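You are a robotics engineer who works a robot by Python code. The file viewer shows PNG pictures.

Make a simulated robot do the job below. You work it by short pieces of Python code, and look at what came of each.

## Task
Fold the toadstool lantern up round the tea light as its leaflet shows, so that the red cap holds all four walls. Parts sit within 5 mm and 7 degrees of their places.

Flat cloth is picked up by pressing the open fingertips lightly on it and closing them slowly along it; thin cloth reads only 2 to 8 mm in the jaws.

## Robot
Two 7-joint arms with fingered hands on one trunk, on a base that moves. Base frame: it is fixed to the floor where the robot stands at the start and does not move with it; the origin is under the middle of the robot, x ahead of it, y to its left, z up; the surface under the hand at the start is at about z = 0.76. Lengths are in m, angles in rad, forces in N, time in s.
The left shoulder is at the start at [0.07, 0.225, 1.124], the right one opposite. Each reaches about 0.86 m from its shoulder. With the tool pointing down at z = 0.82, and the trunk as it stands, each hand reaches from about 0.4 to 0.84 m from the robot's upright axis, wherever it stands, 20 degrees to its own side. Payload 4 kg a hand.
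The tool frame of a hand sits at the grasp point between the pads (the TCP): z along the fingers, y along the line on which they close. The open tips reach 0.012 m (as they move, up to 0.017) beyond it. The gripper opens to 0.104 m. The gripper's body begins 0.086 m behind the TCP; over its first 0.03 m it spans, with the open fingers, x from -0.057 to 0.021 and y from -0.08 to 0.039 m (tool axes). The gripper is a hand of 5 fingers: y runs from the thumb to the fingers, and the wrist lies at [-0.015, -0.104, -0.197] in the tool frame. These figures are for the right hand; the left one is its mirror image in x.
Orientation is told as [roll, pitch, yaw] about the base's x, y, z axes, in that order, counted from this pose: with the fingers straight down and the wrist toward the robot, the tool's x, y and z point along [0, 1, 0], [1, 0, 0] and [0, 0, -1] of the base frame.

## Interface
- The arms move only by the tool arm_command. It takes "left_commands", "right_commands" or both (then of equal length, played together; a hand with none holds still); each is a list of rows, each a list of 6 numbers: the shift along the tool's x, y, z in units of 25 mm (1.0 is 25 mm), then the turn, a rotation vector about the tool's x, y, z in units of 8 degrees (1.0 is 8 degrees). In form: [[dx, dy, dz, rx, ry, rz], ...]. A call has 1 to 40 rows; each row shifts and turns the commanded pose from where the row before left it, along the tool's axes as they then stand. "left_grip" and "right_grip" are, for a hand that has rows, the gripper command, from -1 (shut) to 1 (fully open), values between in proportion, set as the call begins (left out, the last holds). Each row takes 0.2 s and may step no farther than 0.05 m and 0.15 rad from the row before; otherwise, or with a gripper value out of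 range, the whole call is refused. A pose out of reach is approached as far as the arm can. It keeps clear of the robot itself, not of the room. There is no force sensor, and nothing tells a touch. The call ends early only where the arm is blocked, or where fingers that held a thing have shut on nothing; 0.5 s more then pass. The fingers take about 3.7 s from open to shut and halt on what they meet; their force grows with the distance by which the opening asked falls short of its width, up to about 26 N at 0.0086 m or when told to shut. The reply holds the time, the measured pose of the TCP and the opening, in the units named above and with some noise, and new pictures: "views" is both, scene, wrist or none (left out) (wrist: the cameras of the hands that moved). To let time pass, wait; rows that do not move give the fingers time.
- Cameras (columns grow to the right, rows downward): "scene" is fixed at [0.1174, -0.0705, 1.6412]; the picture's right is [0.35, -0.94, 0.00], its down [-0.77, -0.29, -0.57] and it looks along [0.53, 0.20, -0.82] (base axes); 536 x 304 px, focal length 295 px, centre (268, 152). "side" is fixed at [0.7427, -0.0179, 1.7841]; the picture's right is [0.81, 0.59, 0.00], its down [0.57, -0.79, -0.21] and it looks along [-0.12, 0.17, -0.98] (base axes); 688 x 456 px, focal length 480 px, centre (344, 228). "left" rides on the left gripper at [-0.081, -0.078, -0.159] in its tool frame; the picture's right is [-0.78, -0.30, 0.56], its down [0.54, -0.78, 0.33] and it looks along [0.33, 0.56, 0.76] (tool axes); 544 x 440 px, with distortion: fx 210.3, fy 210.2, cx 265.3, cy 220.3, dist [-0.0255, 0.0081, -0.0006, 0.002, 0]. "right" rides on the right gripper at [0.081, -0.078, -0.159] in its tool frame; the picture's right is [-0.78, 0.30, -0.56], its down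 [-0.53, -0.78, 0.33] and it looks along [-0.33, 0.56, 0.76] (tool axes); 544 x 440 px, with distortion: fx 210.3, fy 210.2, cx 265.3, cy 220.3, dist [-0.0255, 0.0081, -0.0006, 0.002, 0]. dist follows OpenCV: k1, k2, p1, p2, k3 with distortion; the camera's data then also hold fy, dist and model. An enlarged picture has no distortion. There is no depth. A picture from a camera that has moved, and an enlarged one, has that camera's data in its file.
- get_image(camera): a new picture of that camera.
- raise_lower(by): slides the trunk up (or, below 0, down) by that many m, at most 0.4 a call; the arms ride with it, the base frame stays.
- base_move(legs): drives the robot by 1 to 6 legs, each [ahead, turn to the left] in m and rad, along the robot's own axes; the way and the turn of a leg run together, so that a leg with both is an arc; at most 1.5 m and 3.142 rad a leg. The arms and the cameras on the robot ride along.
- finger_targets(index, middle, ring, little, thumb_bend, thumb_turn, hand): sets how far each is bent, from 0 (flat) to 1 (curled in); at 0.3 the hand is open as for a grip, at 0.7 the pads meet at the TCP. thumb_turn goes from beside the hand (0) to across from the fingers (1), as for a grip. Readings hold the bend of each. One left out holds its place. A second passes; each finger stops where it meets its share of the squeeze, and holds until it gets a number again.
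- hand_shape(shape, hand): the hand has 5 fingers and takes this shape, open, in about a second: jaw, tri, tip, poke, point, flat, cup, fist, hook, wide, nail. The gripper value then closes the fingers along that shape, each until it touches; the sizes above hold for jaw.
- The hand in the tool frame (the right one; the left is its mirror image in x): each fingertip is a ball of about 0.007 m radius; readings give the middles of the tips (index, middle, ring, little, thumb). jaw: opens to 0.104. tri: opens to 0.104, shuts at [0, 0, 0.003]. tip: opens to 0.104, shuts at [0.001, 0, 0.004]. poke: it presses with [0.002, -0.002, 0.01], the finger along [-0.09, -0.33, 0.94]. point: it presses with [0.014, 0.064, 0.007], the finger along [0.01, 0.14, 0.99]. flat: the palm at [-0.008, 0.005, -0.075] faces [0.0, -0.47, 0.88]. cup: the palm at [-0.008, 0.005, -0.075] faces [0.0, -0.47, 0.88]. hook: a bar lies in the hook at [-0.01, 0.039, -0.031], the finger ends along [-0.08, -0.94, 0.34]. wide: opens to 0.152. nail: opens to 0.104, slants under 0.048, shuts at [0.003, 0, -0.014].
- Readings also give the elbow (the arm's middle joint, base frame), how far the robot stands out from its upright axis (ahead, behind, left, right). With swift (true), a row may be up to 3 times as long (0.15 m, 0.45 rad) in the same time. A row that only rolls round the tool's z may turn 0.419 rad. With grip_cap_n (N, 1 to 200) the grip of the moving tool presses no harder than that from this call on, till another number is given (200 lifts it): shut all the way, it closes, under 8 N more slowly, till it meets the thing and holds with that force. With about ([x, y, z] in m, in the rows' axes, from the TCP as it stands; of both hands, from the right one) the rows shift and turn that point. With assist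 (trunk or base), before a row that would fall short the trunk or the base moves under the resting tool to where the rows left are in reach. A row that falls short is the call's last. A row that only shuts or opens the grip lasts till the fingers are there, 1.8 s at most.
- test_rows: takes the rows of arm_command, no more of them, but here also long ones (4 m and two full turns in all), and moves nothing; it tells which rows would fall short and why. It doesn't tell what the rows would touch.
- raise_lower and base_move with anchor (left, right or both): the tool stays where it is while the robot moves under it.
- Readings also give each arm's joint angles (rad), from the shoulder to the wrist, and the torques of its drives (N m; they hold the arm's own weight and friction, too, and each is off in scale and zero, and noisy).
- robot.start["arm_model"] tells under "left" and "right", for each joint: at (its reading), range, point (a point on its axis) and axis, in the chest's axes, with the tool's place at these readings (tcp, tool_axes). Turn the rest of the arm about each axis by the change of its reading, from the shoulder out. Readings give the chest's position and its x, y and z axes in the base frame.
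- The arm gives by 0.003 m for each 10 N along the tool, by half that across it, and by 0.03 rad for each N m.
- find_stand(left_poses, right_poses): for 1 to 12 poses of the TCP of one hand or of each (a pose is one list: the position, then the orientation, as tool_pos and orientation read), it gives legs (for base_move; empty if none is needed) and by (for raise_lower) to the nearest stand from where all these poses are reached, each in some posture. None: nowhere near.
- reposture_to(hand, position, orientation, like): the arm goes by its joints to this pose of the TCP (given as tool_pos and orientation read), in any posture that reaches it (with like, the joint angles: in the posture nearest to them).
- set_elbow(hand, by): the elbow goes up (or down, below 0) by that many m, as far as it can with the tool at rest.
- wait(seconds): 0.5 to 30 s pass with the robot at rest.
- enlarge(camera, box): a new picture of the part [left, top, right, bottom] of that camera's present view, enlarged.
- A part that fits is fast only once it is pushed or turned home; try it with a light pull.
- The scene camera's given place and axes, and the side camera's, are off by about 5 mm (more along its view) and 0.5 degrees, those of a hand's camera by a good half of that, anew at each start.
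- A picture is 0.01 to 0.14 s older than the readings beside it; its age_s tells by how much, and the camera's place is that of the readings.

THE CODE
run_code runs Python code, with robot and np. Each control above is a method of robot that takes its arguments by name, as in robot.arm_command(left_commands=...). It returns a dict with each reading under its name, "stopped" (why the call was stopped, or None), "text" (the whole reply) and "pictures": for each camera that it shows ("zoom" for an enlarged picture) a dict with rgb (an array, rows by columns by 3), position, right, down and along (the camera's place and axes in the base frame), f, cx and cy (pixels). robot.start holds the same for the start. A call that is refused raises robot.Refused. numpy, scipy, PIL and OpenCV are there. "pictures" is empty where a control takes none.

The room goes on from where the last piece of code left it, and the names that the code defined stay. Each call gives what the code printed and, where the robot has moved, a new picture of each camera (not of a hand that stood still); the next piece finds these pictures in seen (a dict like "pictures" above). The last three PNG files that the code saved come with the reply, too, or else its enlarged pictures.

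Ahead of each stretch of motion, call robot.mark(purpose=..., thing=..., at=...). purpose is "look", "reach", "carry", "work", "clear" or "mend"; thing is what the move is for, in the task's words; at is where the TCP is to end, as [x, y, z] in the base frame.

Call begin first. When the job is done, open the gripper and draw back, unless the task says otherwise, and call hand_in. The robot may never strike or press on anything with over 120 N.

Request:
begin()

```text
The code runs in /workdir/runs/start0.
time: 0.0
left_tool_pos: [0.4572, 0.3347, 1.0602]
left_orientation: [-0.001, 0.001, -0.001]
left_grip_width: 0.1038
left_shape: jaw
left_bend: [0.3, 0.3, 0.3, 0.3, 0.3, 0.97]
left_fingertips: [[-0.0069, 0.0583, 0.0021], [0.0108, 0.059, 0.004], [0.0279, 0.0596, 0.0004], [0.0421, 0.057, -0.0189], [-0.0001, -0.0594, 0.0012]]
left_joint angles: [0.871, 1.031, -0.164, 2.162, 1.166, -1.927, 0.625]
left_joint torques: [10.56, 6.21, 5.25, -0.19, -0.47, 0.56, -0.02]
left_elbow: [0.2159, 0.505, 1.0252]
right_tool_pos: [0.5948, -0.1294, 1.0409]
right_orientation: [0.0, 0.0, -0.001]
right_grip_width: 0.1036
right_shape: jaw
right_bend: [0.3, 0.3, 0.3, 0.3, 0.3, 0.97]
right_fingertips: [[0.0055, 0.058, 0.0034], [-0.0109, 0.0594, 0.0041], [-0.0276, 0.0584, -0.0004], [-0.0428, 0.0567, -0.0193], [0.0001, -0.0595, 0.0022]]
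right_joint angles: [1.121, 0.265, -0.52, 1.744, 0.494, -2.009, 0.607]
right_joint torques: [14.95, -0.52, 4.16, 5.39, -0.19, 0.52, -0.26]
right_elbow: [0.3673, -0.3026, 0.9982]
trunk travel left (down, up): [-0.619, 0.321]
robot x, y, heading: [-0.0002, 0.0023, 0.0]
stands out: [0.671, 0.27, 0.588, 0.373]
chest position: [0.0005, 0.0009, 1.1239]
chest axes: [[1.0, 0.0, -0.0002], [0.0, 1.0, -0.0001], [0.0002, 0.0001, 1.0]]
at 0 s; pictures: scene, right, left, side
```

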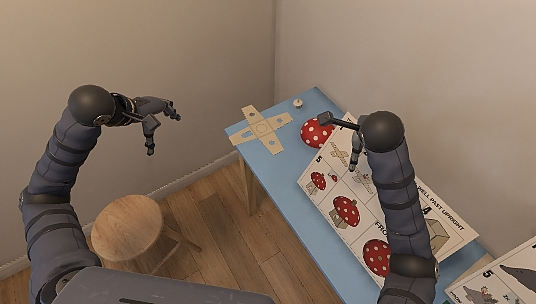

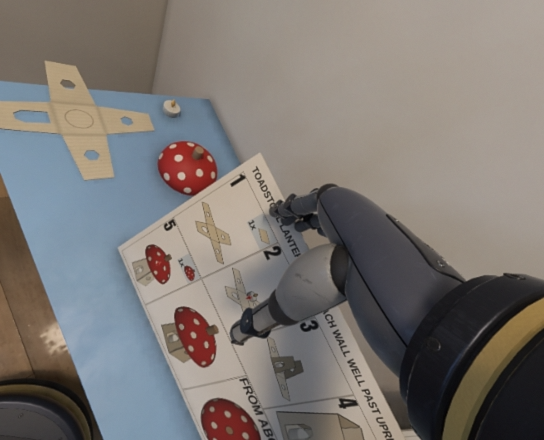

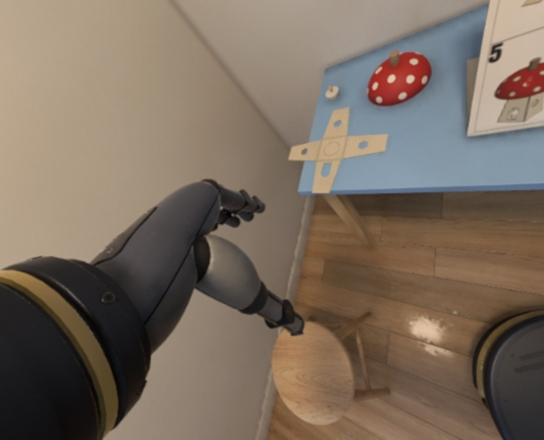

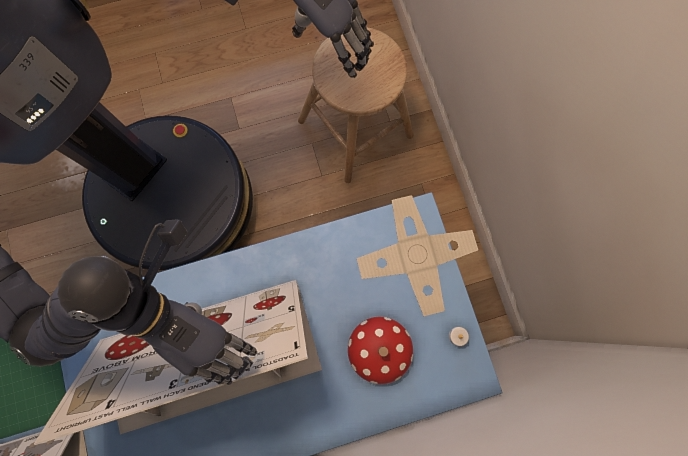

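```python
from PIL import Image
import cv2
print(robot.start.keys())
def sv(p,name,rot=None,scale=1):
    im=Image.fromarray(np.asarray(p['rgb']).astype(np.uint8))
    if rot: im=im.rotate(rot,expand=True,resample=Image.BICUBIC)
    if scale!=1: im=im.resize((int(im.width*scale),int(im.height*scale)),Image.LANCZOS)
    im.save(name)
r=robot.enlarge(camera='right',box=[110,140,410,440]); sv(r['pictures']['zoom'],'a.png',65)
print({k:(v if k!='rgb' else v.shape) for k,v in r['pictures']['zoom'].items()})
r=robot.enlarge(camera='scene',box=[290,100,490,300]); sv(r['pictures']['zoom'],'b.png',45)
r=robot.enlarge(camera='side',box=[30,270,330,456]); sv(r['pictures']['zoom'],'c.png',160)
print(r['text'])
```

```text
dict_keys(['stopped', 'text', 'time', 'left_tool_pos', 'left_orientation', 'left_grip_width', 'left_shape', 'left_bend', 'left_fingertips', 'left_joint angles', 'left_joint torques', 'left_elbow', 'right_tool_pos', 'right_orientation', 'right_grip_width', 'right_shape', 'right_bend', 'right_fingertips', 'right_joint angles', 'right_joint torques', 'right_elbow', 'trunk travel left (down, up)', 'robot x, y, heading', 'stands out', 'chest position', 'chest axes', 'pictures', 'arm_model'])
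{'position': array([ 0.5164, -0.0499,  1.1991]), 'right': array([ 0.2971, -0.7762,  0.556 ]), 'down': array([-0.7777, -0.5346, -0.3308]), 'along': array([ 0.554 , -0.3341, -0.7625]), 'f': 302.4, 'cx': 281.3, 'cy': 117.3, 'age_s': 0.047, 'rgb': (442, 544, 3)}
2.29 times; it has an f, cx and cy of its own
at 0 s; pictures: a.png, b.png, c.png
```

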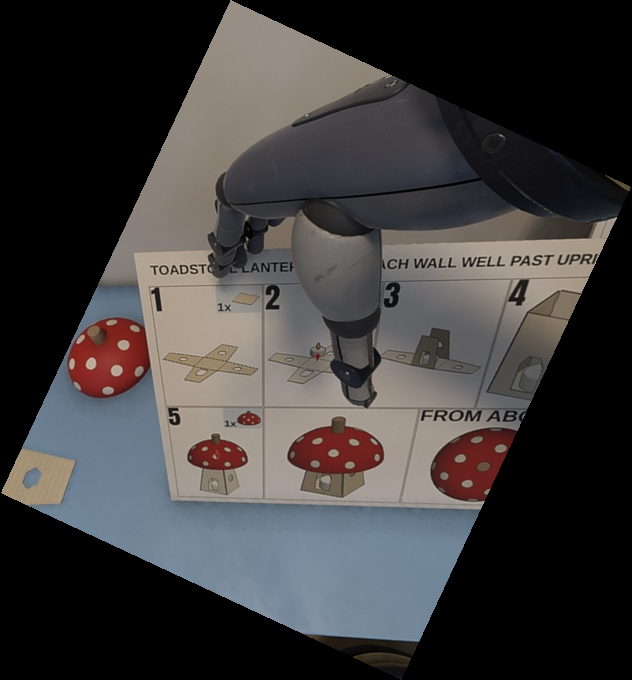

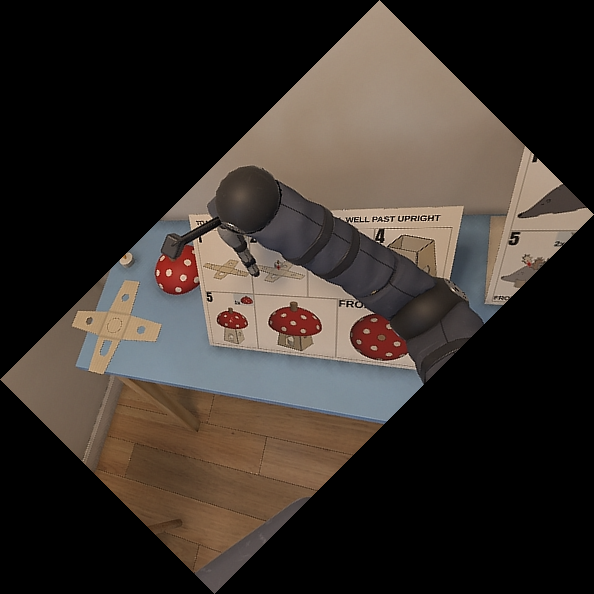

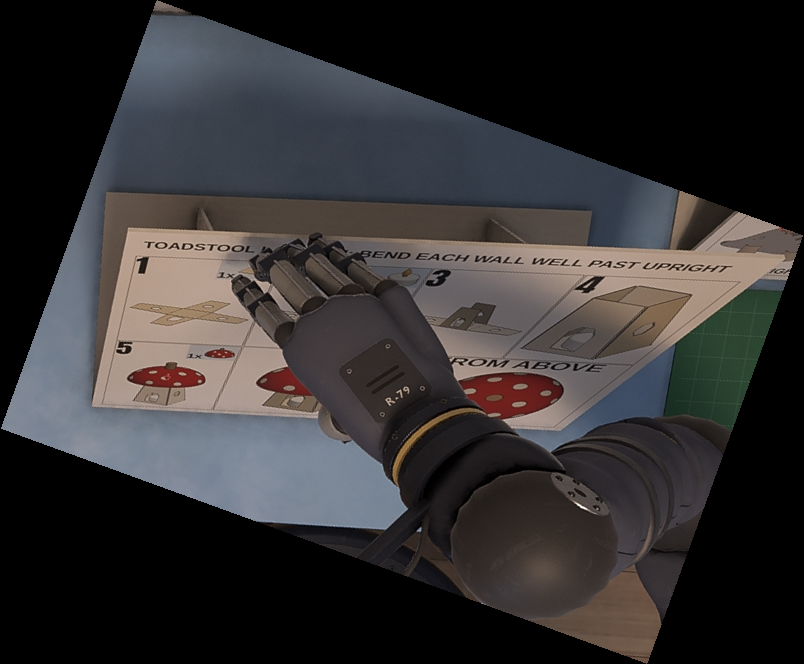

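```python
r=robot.enlarge(camera='right',box=[215,250,305,330]); sv(r['pictures']['zoom'],'a.png',65,1.4)
r=robot.enlarge(camera='right',box=[245,325,335,405]); sv(r['pictures']['zoom'],'b.png',65,1.4)
r=robot.enlarge(camera='right',box=[120,220,210,300]); sv(r['pictures']['zoom'],'c.png',65,1.4)
```

```text
at 0 s; pictures: a.png, b.png, c.png
```

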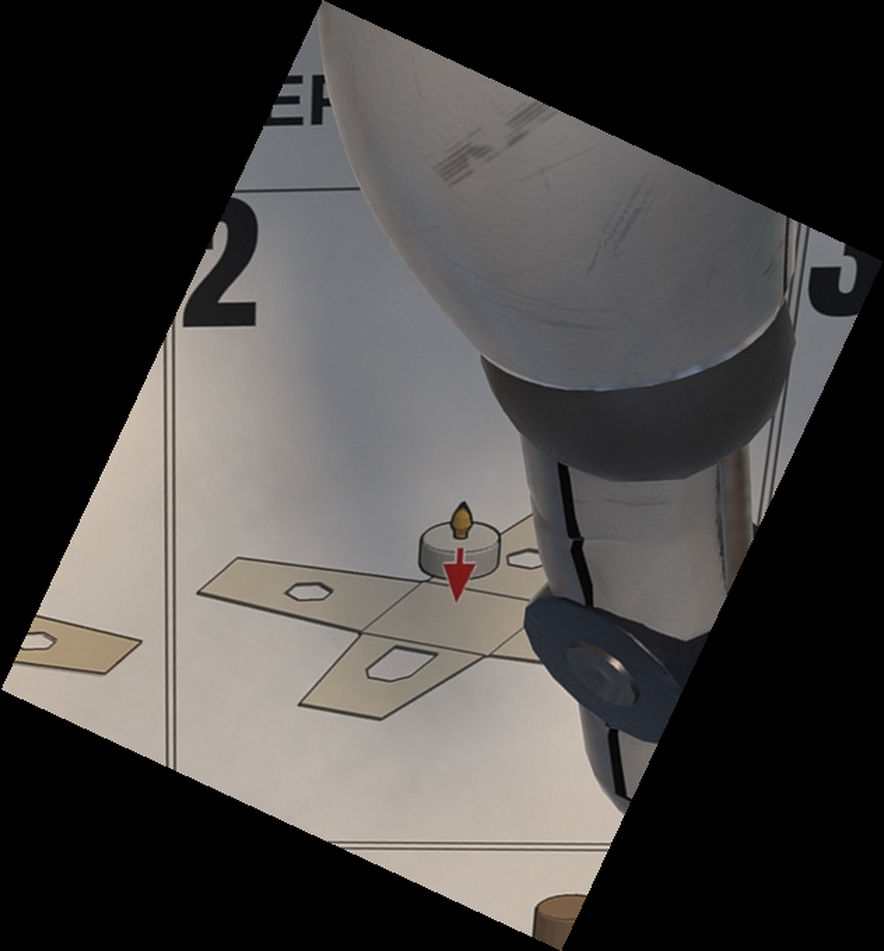

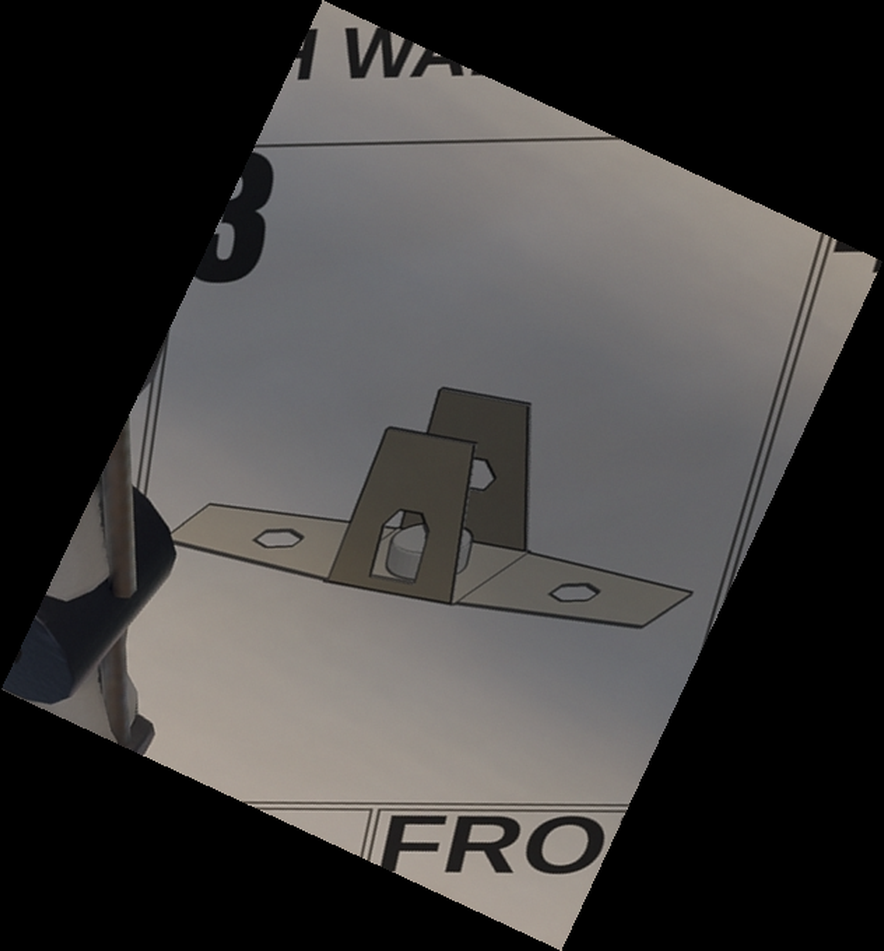

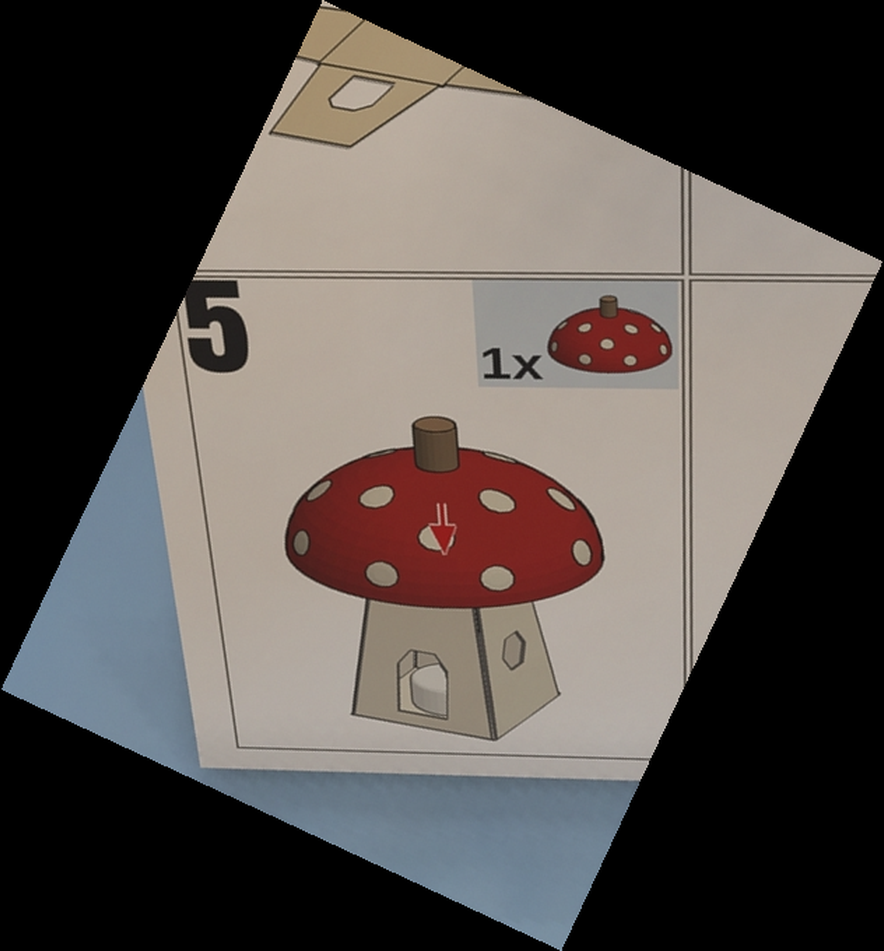

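```python
Z={}
r=robot.enlarge(camera='side',box=[340,185,500,325]); Z['sheet']=r['pictures']['zoom'];sv(r['pictures']['zoom'],'a.png',0,1.5)
r=robot.enlarge(camera='side',box=[335,300,485,400]); Z['cap']=r['pictures']['zoom']; sv(r['pictures']['zoom'],'b.png',0,1.5)
r=robot.enlarge(camera='side',box=[55,345,175,425]); sv(r['pictures']['zoom'],'c.png',160,1.4)
for k in Z: print({k:(v if k!='rgb' else v.shape) for k,v in Z[k].items()})
```

```text
{'position': array([ 0.7427, -0.0179,  1.7841]), 'right': array([0.8098, 0.5867, 0.    ]), 'down': array([ 0.5741, -0.7925, -0.2058]), 'along': array([-0.1208,  0.1667, -0.9786]), 'f': 1564.7, 'cx': 96.5, 'cy': 140.1, 'age_s': 0.033, 'rgb': (456, 688, 3)}
{'position': array([ 0.7427, -0.0179,  1.7841]), 'right': array([0.8098, 0.5867, 0.    ]), 'down': array([ 0.5741, -0.7925, -0.2058]), 'along': array([-0.1208,  0.1667, -0.9786]), 'f': 2190.5, 'cx': 43.0, 'cy': -328.3, 'age_s': 0.033, 'rgb': (456, 688, 3)}
at 0 s; pictures: a.png, b.png, c.png
```

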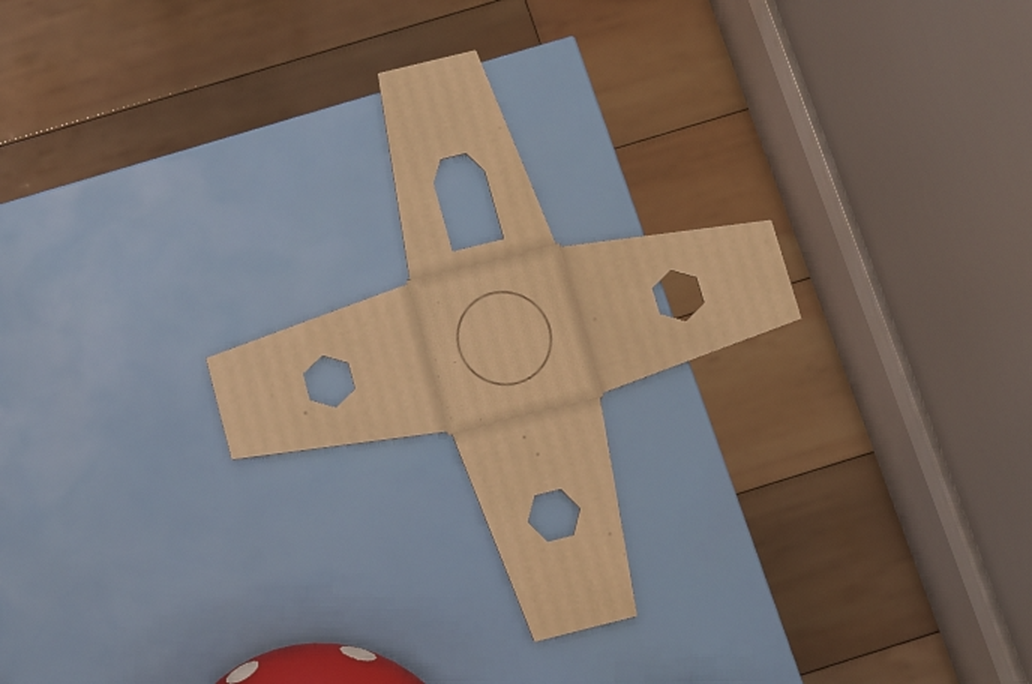

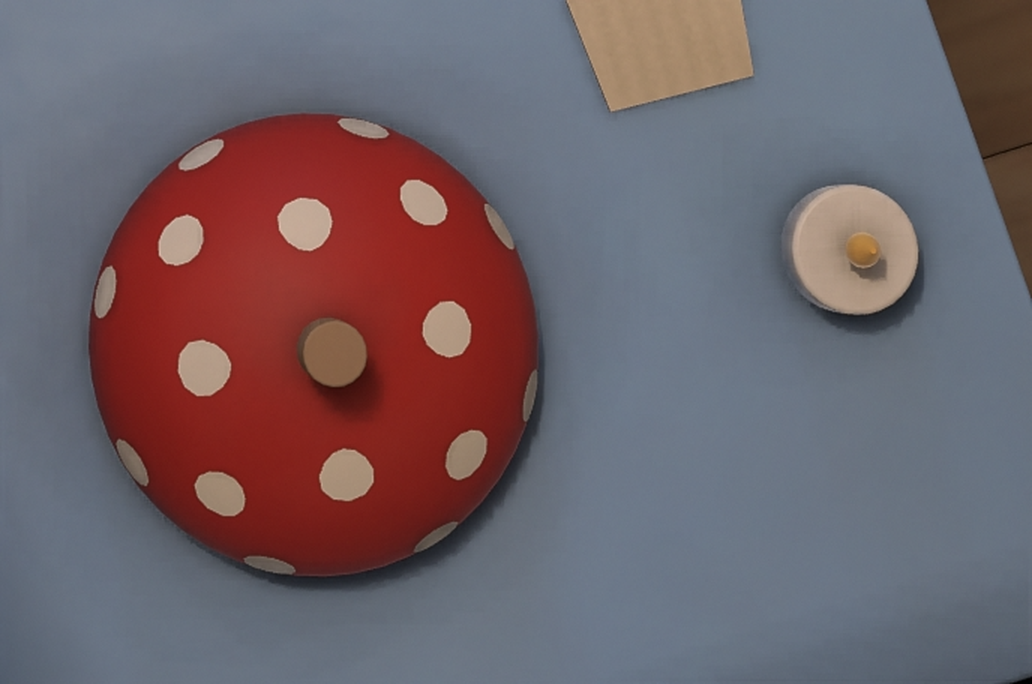

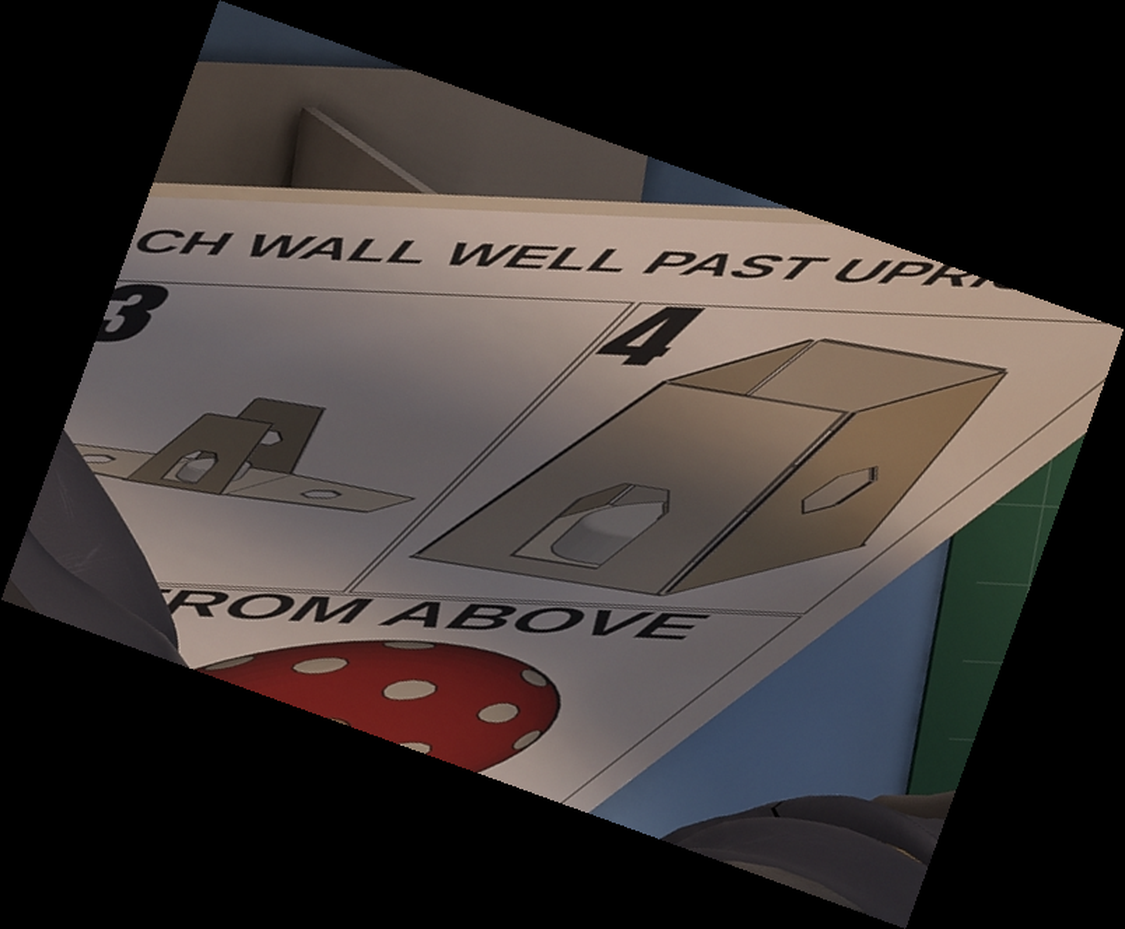

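```python
r=robot.enlarge(camera='left',box=[275,70,405,200]); Z['L']=r['pictures']['zoom'];sv(Z['L'],'a.png',0,2)
r=robot.enlarge(camera='right',box=[0,50,220,200]); Z['R']=r['pictures']['zoom']; sv(Z['R'],'b.png',0,2)
r=robot.enlarge(camera='scene',box=[215,85,345,165]); Z['S']=r['pictures']['zoom']; sv(Z['S'],'c.png',0,2)
for k in Z: print({k:(v if k!='rgb' else v.shape) for k,v in Z[k].items()})
import pprint; pprint.pprint(robot.start['arm_model'])
```

```text
{'position': array([ 0.7427, -0.0179,  1.7841]), 'right': array([0.8098, 0.5867, 0.    ]), 'down': array([ 0.5741, -0.7925, -0.2058]), 'along': array([-0.1208,  0.1667, -0.9786]), 'f': 1564.7, 'cx': 96.5, 'cy': 140.1, 'age_s': 0.033, 'rgb': (456, 688, 3)}
{'position': array([ 0.7427, -0.0179,  1.7841]), 'right': array([0.8098, 0.5867, 0.    ]), 'down': array([ 0.5741, -0.7925, -0.2058]), 'along': array([-0.1208,  0.1667, -0.9786]), 'f': 2190.5, 'cx': 43.0, 'cy': -328.3, 'age_s': 0.033, 'rgb': (456, 688, 3)}
{'position': array([0.3801, 0.255 , 1.2195]), 'right': array([-0.2964, -0.777 , -0.5554]), 'down': array([-0.777 ,  0.5343, -0.3329]), 'along': array([ 0.5554,  0.3328, -0.7621]), 'f': 703.7, 'cx': 19.7, 'cy': 509.6, 'age_s': 0.046, 'rgb': (442, 544, 3)}
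{'position': array([ 0.5164, -0.0499,  1.1991]), 'right': array([ 0.2971, -0.7762,  0.556 ]), 'down': array([-0.7777, -0.5346, -0.3308]), 'along': array([ 0.554 , -0.3341, -0.7625]), 'f': 503.2, 'cx': 652.6, 'cy': 453.1, 'age_s': 0.047, 'rgb': (442, 544, 3)}
{'position': array([ 0.1174, -0.0705,  1.6412]), 'right': array([ 0.3507, -0.9365,  0.    ]), 'down': array([-0.7701, -0.2884, -0.569 ]), 'along': array([ 0.5328,  0.1996, -0.8223]), 'f': 1120.0, 'cx': 222.4, 'cy': 254.6, 'age_s': 0.039, 'rgb': (304, 536, 3)}
{'left': {'at': [0.87057,
                 1.03114,
                 -0.16441,
                 2.16246,
                 1.16553,
                 -1.92667,
                 0.6243],
          'axis': [[0.0, -1.0, -0.0001],
                   [0.6443, -0.0001, 0.7648],
                   [-0.393, -0.8579, 0.3309],
                   [0.5418, -0.5068, -0.6705],
                   [-0.3975, 0.5483, -0.7357],
                   [-0.4669, -0.8111, -0.3522],
                   [-0.602, -0.0002, 0.7985]],
          'point': [[0.0698, 0.1549, 0.0001],
                    [0.0698, 0.2249, 0.0001],
                    [0.1087, 0.3098, -0.0327],
                    [0.2143, 0.5063, -0.0958],
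                    [0.2686, 0.4652, -0.0209],
                    [0.3524, 0.3496, 0.1342],
                    [0.3855, 0.3496, 0.0902]],
          'range': [[-1.15192, 2.96706],
                    [-0.40143, 2.56563],
                    [-2.56563, 2.56563],
                    [0.03491, 2.51327],
                    [-2.86234, 2.86234],
                    [-2.00713, 2.00713],
                    [-3.00197, 3.00197]],
          'slides': [False, False, False, False, False, False, False],
          'tcp': [0.4569, 0.3347, -0.0631],
          'tool_axes': [[0.0002, 1.0, 0.0004],
                        [1.0, -0.0002, 0.0002],
                        [0.0002, 0.0004, -1.0]]},
 'right': {'at': [1.1198,
                  0.26494,
                  -0.51993,
                  1.74358,
                  0.49358,
                  -2.00887,
                  0.60825],
           'axis': [[0.0, -1.0, -0.0001],
                    [-0.4356, 0.0001, -0.9001],
                    [0.8687, -0.2617, -0.4205],
                    [0.012, -0.8376, 0.5461],
                    [0.3384, 0.5173, 0.786],
                    [0.4563, -0.8208, 0.3437],
                    [0.6017, 0.0, -0.7987]],
           'point': [[0.0698, -0.1551, 0.0001],
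                     [0.0698, -0.2251, 0.0001],
                     [0.1558, -0.251, -0.0416],
                     [0.3664, -0.3019, -0.1242],
                     [0.4188, -0.2541, -0.052],
                     [0.4901, -0.1451, 0.1137],
                     [0.5232, -0.1451, 0.0697]],
           'range': [[-1.15192, 2.96706],
                     [-0.40143, 2.56563],
                     [-2.56563, 2.56563],
                     [0.03491, 2.51327],
                     [-2.86234, 2.86234],
                     [-2.00713, 2.00713],
                     [-3.00197, 3.00197]],
           'slides': [False, False, False, False, False, False, False],
           'tcp': [0.5945, -0.1301, -0.0836],
           'tool_axes': [[0.0002, 1.0, 0.0001],
                         [1.0, -0.0002, -0.0002],
                         [-0.0002, 0.0001, -1.0]]}}
at 0 s; pictures: a.png, b.png, c.png
```

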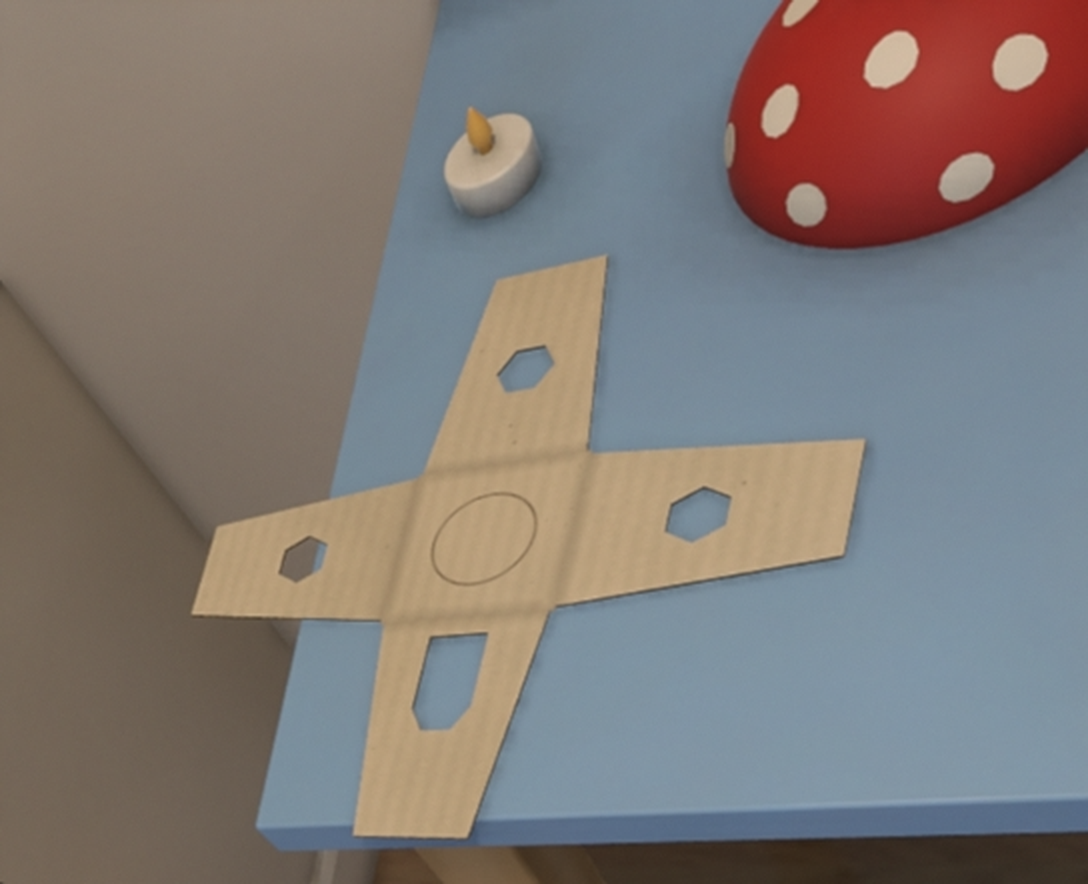

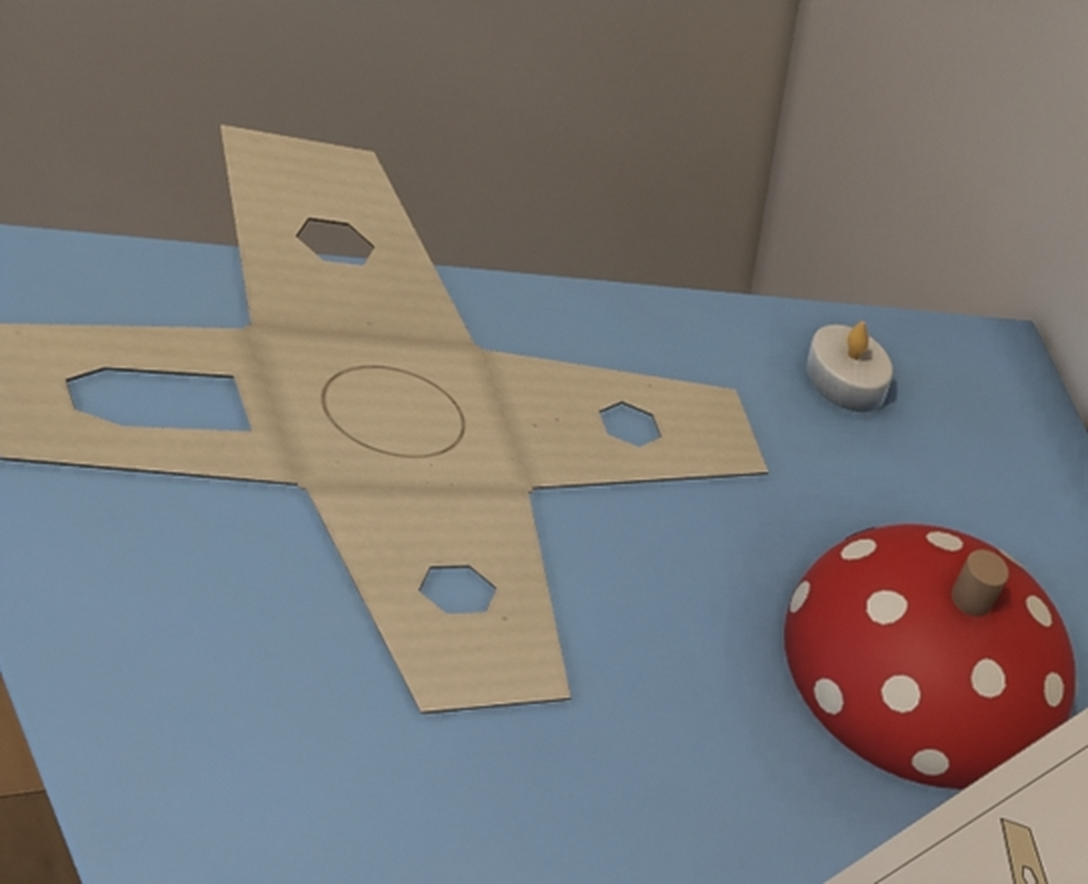

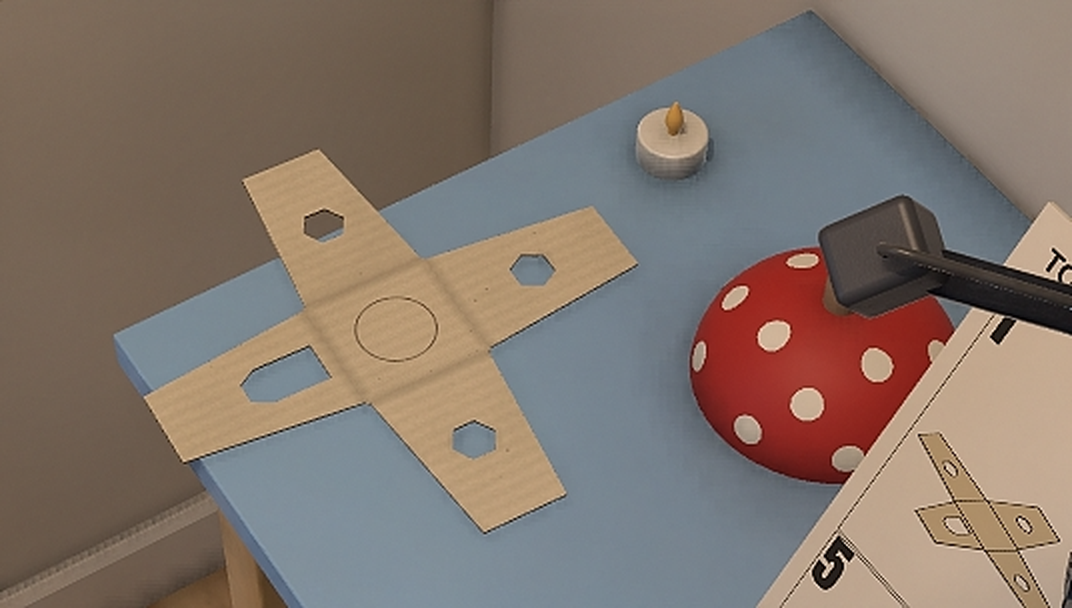

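```python
np.set_printoptions(precision=4,suppress=True,linewidth=150)
def ray(p,u,v,s=1):
    u=(u+0.5)/s-0.5 if False else u/s; v=v/s
    d=p['along']+p['right']*(u-p['cx'])/p['f']+p['down']*(v-p['cy'])/p['f']
    return np.array(p['position'],float),d/np.linalg.norm(d)
def onz(p,u,v,z,s=1):
    o,d=ray(p,u,v,s); return o+d*(z-o[2])/d[2]
def tri(rs):
    A=np.zeros((3,3));b=np.zeros(3)
    for o,d in rs:
        M=np.eye(3)-np.outer(d,d);A+=M;b+=M@o
    x=np.linalg.solve(A,b)
    return x,[round(1000*np.linalg.norm(np.cross(x-o,d)),1) for o,d in rs]
def proj(p,X,s=1):
    X=np.asarray(X,float)-p['position']; z=X@p['along']
    return np.stack([(X@p['right']/z*p['f']+p['cx'])*s,(X@p['down']/z*p['f']+p['cy'])*s],-1)
pts={
'doorR':dict(sheet=(378,73),L=(468,837),S=(183,461)),
'doorL':dict(sheet=(476,50),L=(354,834),S=(144,398)),
'leftN':dict(sheet=(770,220),L=(192,613),S=(243,181),R=(221,125)),
'leftF':dict(sheet=(801,318),L=(217,527),S=(319,149),R=(374,152)),
'backL':dict(sheet=(637,616),L=(497,280),S=(593,206),R=(737,390)),
'backR':dict(sheet=(535,641),L=(607,255),S=(637,263),R=(768,472)),
'rightF':dict(sheet=(232,459),L=(865,438),S=(566,493),R=(570,697)),
'rightN':dict(sheet=(206,358),L=(844,555),S=(485,532),R=(421,711)),
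'cNR':dict(sheet=(409,282),L=(551,607),S=(368,403),R=(303,485)),
'cNL':dict(sheet=(557,244),L=(382,620),S=(304,308),R=(248,326)),
'cFL':dict(sheet=(602,395),L=(425,474),S=(428,259),R=(476,348)),
'cFR':dict(sheet=(451,433),L=(590,450),S=(490,350),R=(531,489)),
'tabNL':dict(sheet=(575,36),L=(257,827),S=(114,334)),
'flame':dict(cap=(872,251),L=(471,106),S=(676,101),R=(864,321)),
}
sc=dict(sheet=1.5,cap=1.5,L=2,R=2,S=2)
P={}
for k,v in pts.items():
    x,e=tri([ray(Z[c],*uv,sc[c]) for c,uv in v.items()]); P[k]=x
    print(k,x,e, [ (c,onz(Z[c],*uv,0.762,sc[c])[:2]) for c,uv in v.items()] if k[0]=='c' else '')
print(tri([ray(Z['cap'],335,353,1.5),ray(Z['R'],987,568,2)]))
```

```text
doorR [0.6652 0.2681 0.7698] [np.float64(1.2), np.float64(1.2), np.float64(1.1)] 
doorL [0.6945 0.3023 0.7691] [np.float64(0.7), np.float64(1.4), np.float64(1.5)] 
leftN [0.8452 0.3138 0.7656] [np.float64(1.5), np.float64(1.4), np.float64(2.2), np.float64(3.2)] 
leftF [0.8803 0.2851 0.765 ] [np.float64(1.6), np.float64(0.9), np.float64(2.2), np.float64(3.3)] 
backL [0.8932 0.1353 0.7643] [np.float64(1.4), np.float64(1.2), np.float64(2.1), np.float64(3.5)] 
backR [0.8635 0.1012 0.7646] [np.float64(1.2), np.float64(1.3), np.float64(2.5), np.float64(3.5)] 
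rightF [0.7139 0.0892 0.765 ] [np.float64(1.7), np.float64(2.5), np.float64(2.0), np.float64(3.2)] 
rightN [0.6793 0.1184 0.7647] [np.float64(1.9), np.float64(2.5), np.float64(1.4), np.float64(2.9)] 
cNR [0.7319 0.1981 0.7646] [np.float64(1.7), np.float64(2.5), np.float64(1.8), np.float64(3.2)] [('sheet', array([0.7302, 0.1985])), ('L', array([0.7366, 0.199 ])), ('S', array([0.7335, 0.2008])), ('R', array([0.733, 0.196]))]
cNL [0.7752 0.2498 0.7663] [np.float64(1.6), np.float64(1.8), np.float64(2.2), np.float64(3.5)] [('sheet', array([0.7736, 0.2511])), ('L', array([0.7811, 0.2505])), ('S', array([0.7785, 0.2537])), ('R', array([0.7774, 0.2487]))]
cFL [0.8276 0.2046 0.7652] [np.float64(1.5), np.float64(0.7), np.float64(1.0), np.float64(2.4)] [('sheet', array([0.8271, 0.2067])), ('L', array([0.8317, 0.2043])), ('S', array([0.8314, 0.2063])), ('R', array([0.8285, 0.2038]))]
cFR [0.7842 0.1534 0.7645] [np.float64(1.3), np.float64(1.7), np.float64(1.7), np.float64(3.0)] [('sheet', array([0.783 , 0.1541])), ('L', array([0.7883, 0.1536])), ('S', array([0.786 , 0.1557])), ('R', array([0.7853, 0.1513]))]
tabNL [0.7267 0.3341 0.7669] [np.float64(0.4), np.float64(0.7), np.float64(1.0)] 
flame [0.9429 0.1079 0.8033] [np.float64(1.1), np.float64(0.6), np.float64(2.9), np.float64(3.4)] 
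(array([ 0.8284, -0.0092,  0.8411]), [np.float64(1.4), np.float64(1.4)])
at 0 s; pictures: none, as the robot has not moved
```

```python
S0=robot.start['pictures']
sd=S0['side']; sn=S0['scene']
for n,uv in dict(wall1=(395,0),wall2=(519,335),wall3=(486,344),stoolleg1=(348,181),stoolleg2=(410,138),stoolleg3=(301,122)).items(): print(n,onz(sd,*uv,0))
for n,uv in dict(tNL=(432,193),tFL=(501,393),tN=(160,271),tF=(320,453),standNL=(297,281),standFL=(321,371),standFR=(120,433)).items(): print(n,onz(sd,*uv,0.763))
print('stool',tri([ray(sd,359,70),ray(sn,127,227)]))
print('leaf TL',tri([ray(sd,307,360),ray(sn,347,112)]))
print('leaf BL',tri([ray(sd,296,281),ray(sn,297,182)]))
print('leaf TR',tri([ray(sd,38,442),ray(sn,478,235)]))
r=robot.enlarge(camera='right',box=[60,125,140,190]); sv(r['pictures']['zoom'],'a.png',0,1.8)
r=robot.enlarge(camera='left',box=[295,155,355,205]); sv(r['pictures']['zoom'],'b.png',0,1.8)
r=robot.enlarge(camera='left',box=[360,45,440,115]); Z['Lcap']=r['pictures']['zoom']; sv(r['pictures']['zoom'],'c.png',0,1.8)
```

```text
wall1 [0.1203 1.2076 0.    ]
wall2 [1.2688 0.3372 0.    ]
wall3 [1.1889 0.2402 0.    ]
stoolleg1 [0.4258 0.4458 0.    ]
stoolleg2 [0.5205 0.7332 0.    ]
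stoolleg3 [0.131  0.5347 0.    ]
tNL [0.7276 0.3338 0.763 ]
tFL [1.0746 0.066  0.763 ]
tN [ 0.354 -0.15   0.763]
tF [ 0.8449 -0.24    0.763 ]
standNL [0.6033 0.0044 0.763 ]
standFL [ 0.7538 -0.1134  0.763 ]
standFR [ 0.5001 -0.444   0.763 ]
stool (array([0.3258, 0.6361, 0.4494]), [np.float64(0.9), np.float64(0.9)])
leaf TL (array([ 0.7237, -0.0846,  1.0241]), [np.float64(3.9), np.float64(3.9)])
leaf BL (array([0.6022, 0.005 , 0.7687]), [np.float64(1.9), np.float64(1.9)])
leaf TR (array([ 0.4725, -0.4151,  1.0247]), [np.float64(0.1), np.float64(0.1)])
at 0 s; pictures: a.png, b.png, c.png
```

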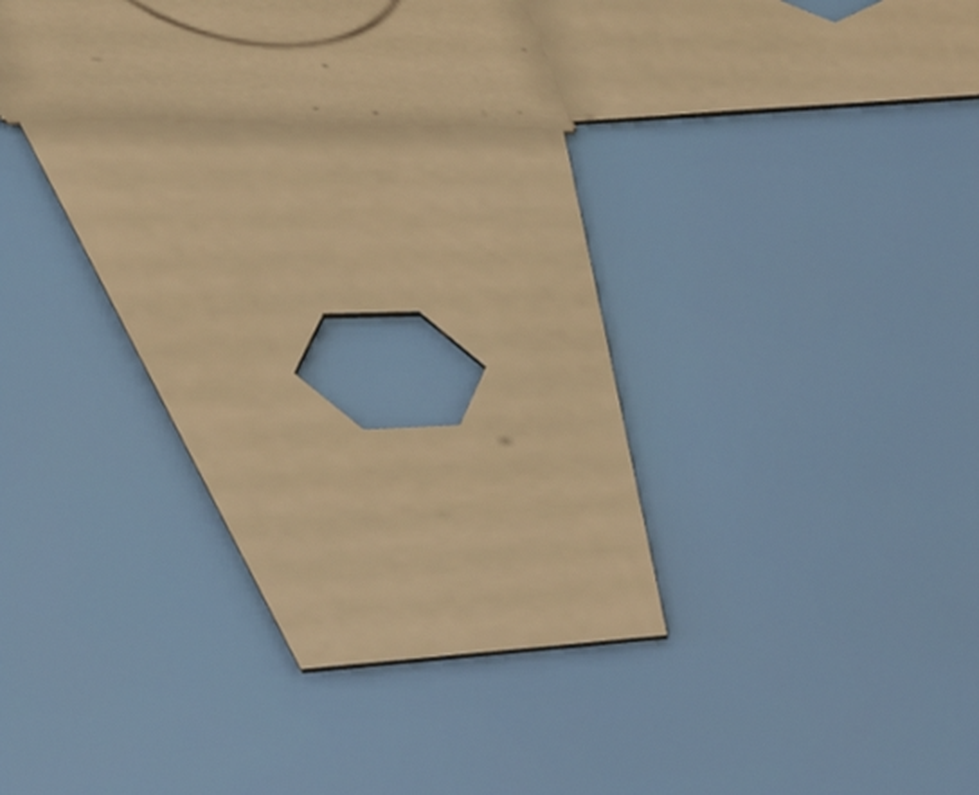

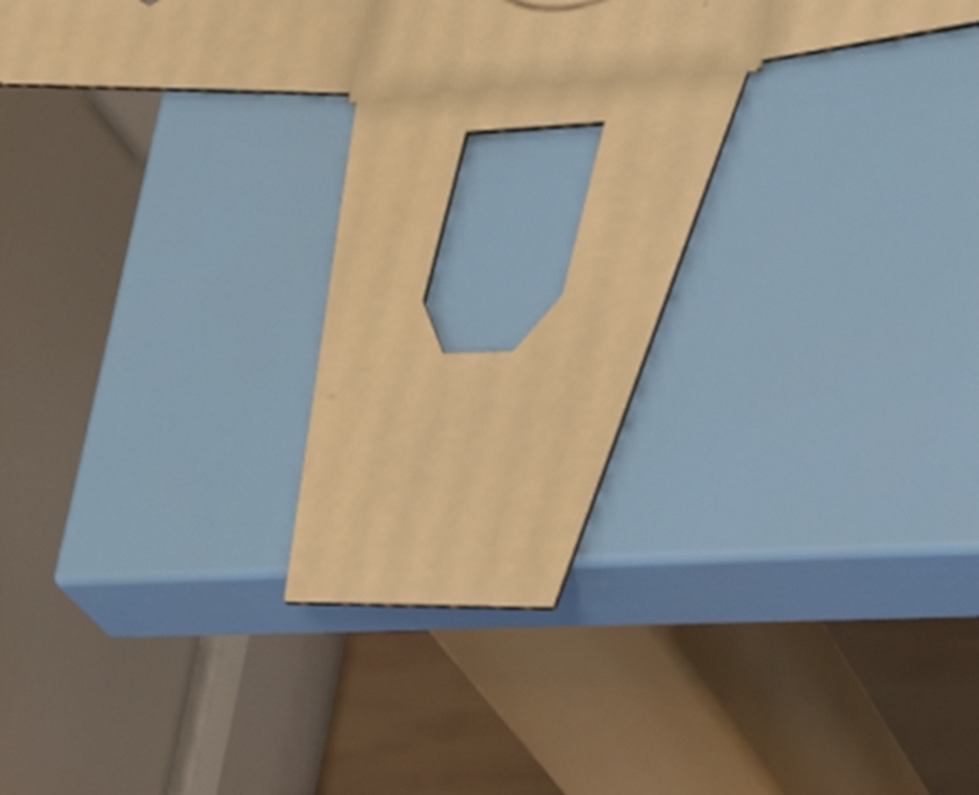

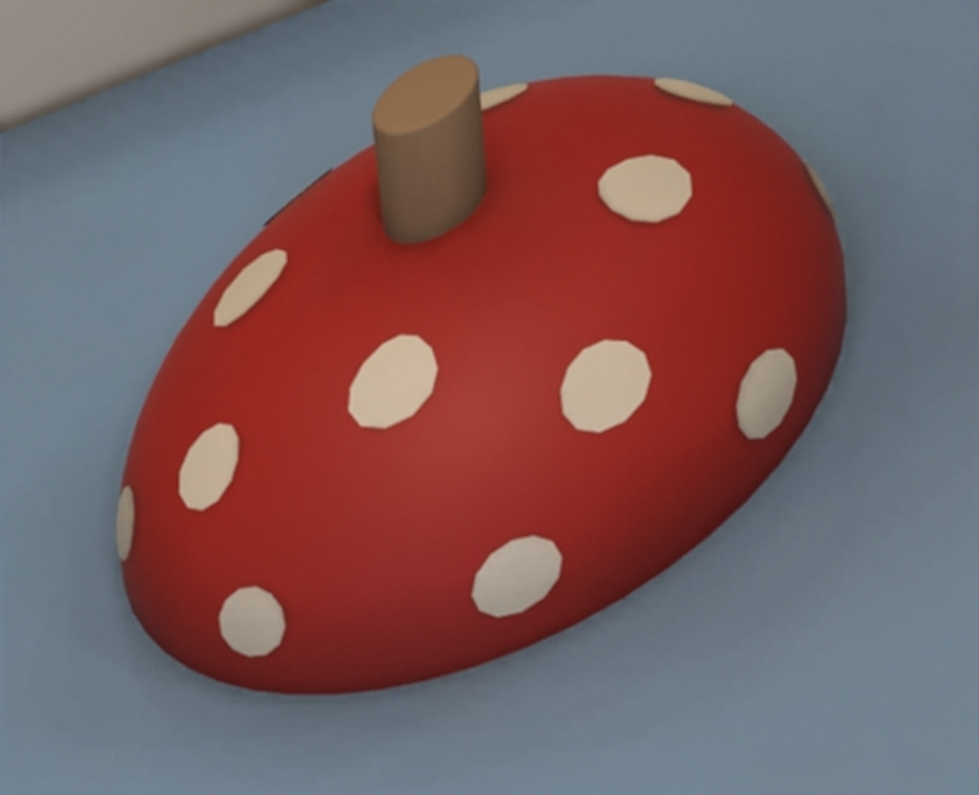

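```python
r=robot.enlarge(camera='left',box=[245,275,325,345]); Z['Lth']=r['pictures']['zoom']; sv(r['pictures']['zoom'],'a.png',0,1.6)
r=robot.enlarge(camera='left',box=[200,170,280,240]); Z['Lf']=r['pictures']['zoom'];sv(r['pictures']['zoom'],'b.png',0,1.6)
r=robot.enlarge(camera='scene',box=[100,85,200,160]); Z['Sh']=r['pictures']['zoom']; sv(r['pictures']['zoom'],'c.png',0,2)
```

```text
at 0 s; pictures: a.png, b.png, c.png
```

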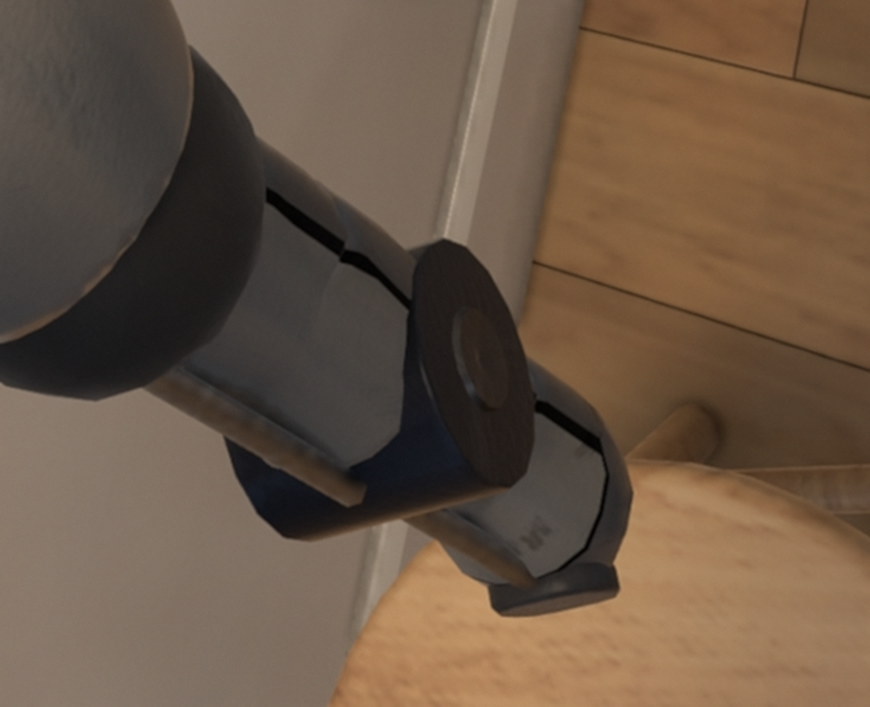

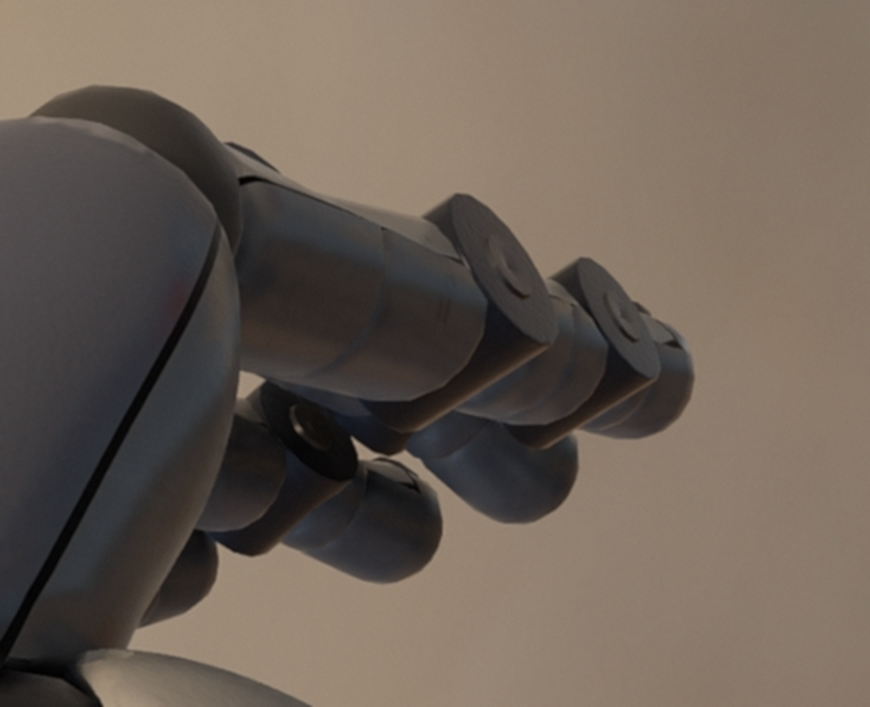

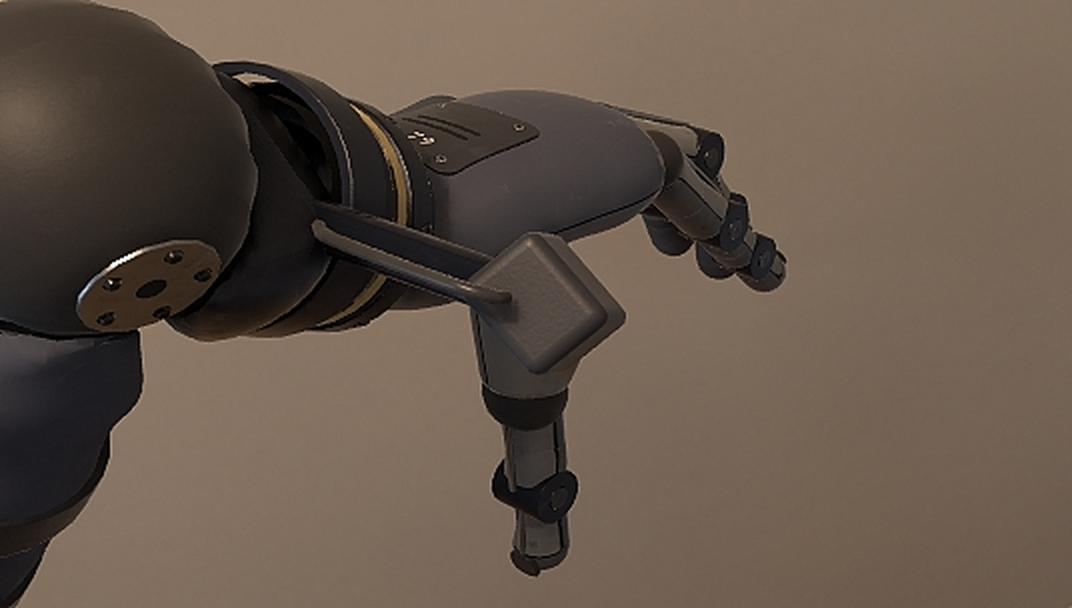

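```python
r=robot.enlarge(camera='side',box=[280,0,395,85]); Z['sLh']=r['pictures']['zoom']; sv(r['pictures']['zoom'],'a.png',0,1.5)
r=robot.enlarge(camera='side',box=[120,205,290,395]); Z['sRh']=r['pictures']['zoom'];sv(r['pictures']['zoom'],'b.png',0,1.5)
r=robot.enlarge(camera='side',box=[0,0,420,290]); Z['sroom']=r['pictures']['zoom'];sv(r['pictures']['zoom'],'c.png',0,1.5)
```

```text
at 0 s; pictures: a.png, b.png, c.png
```

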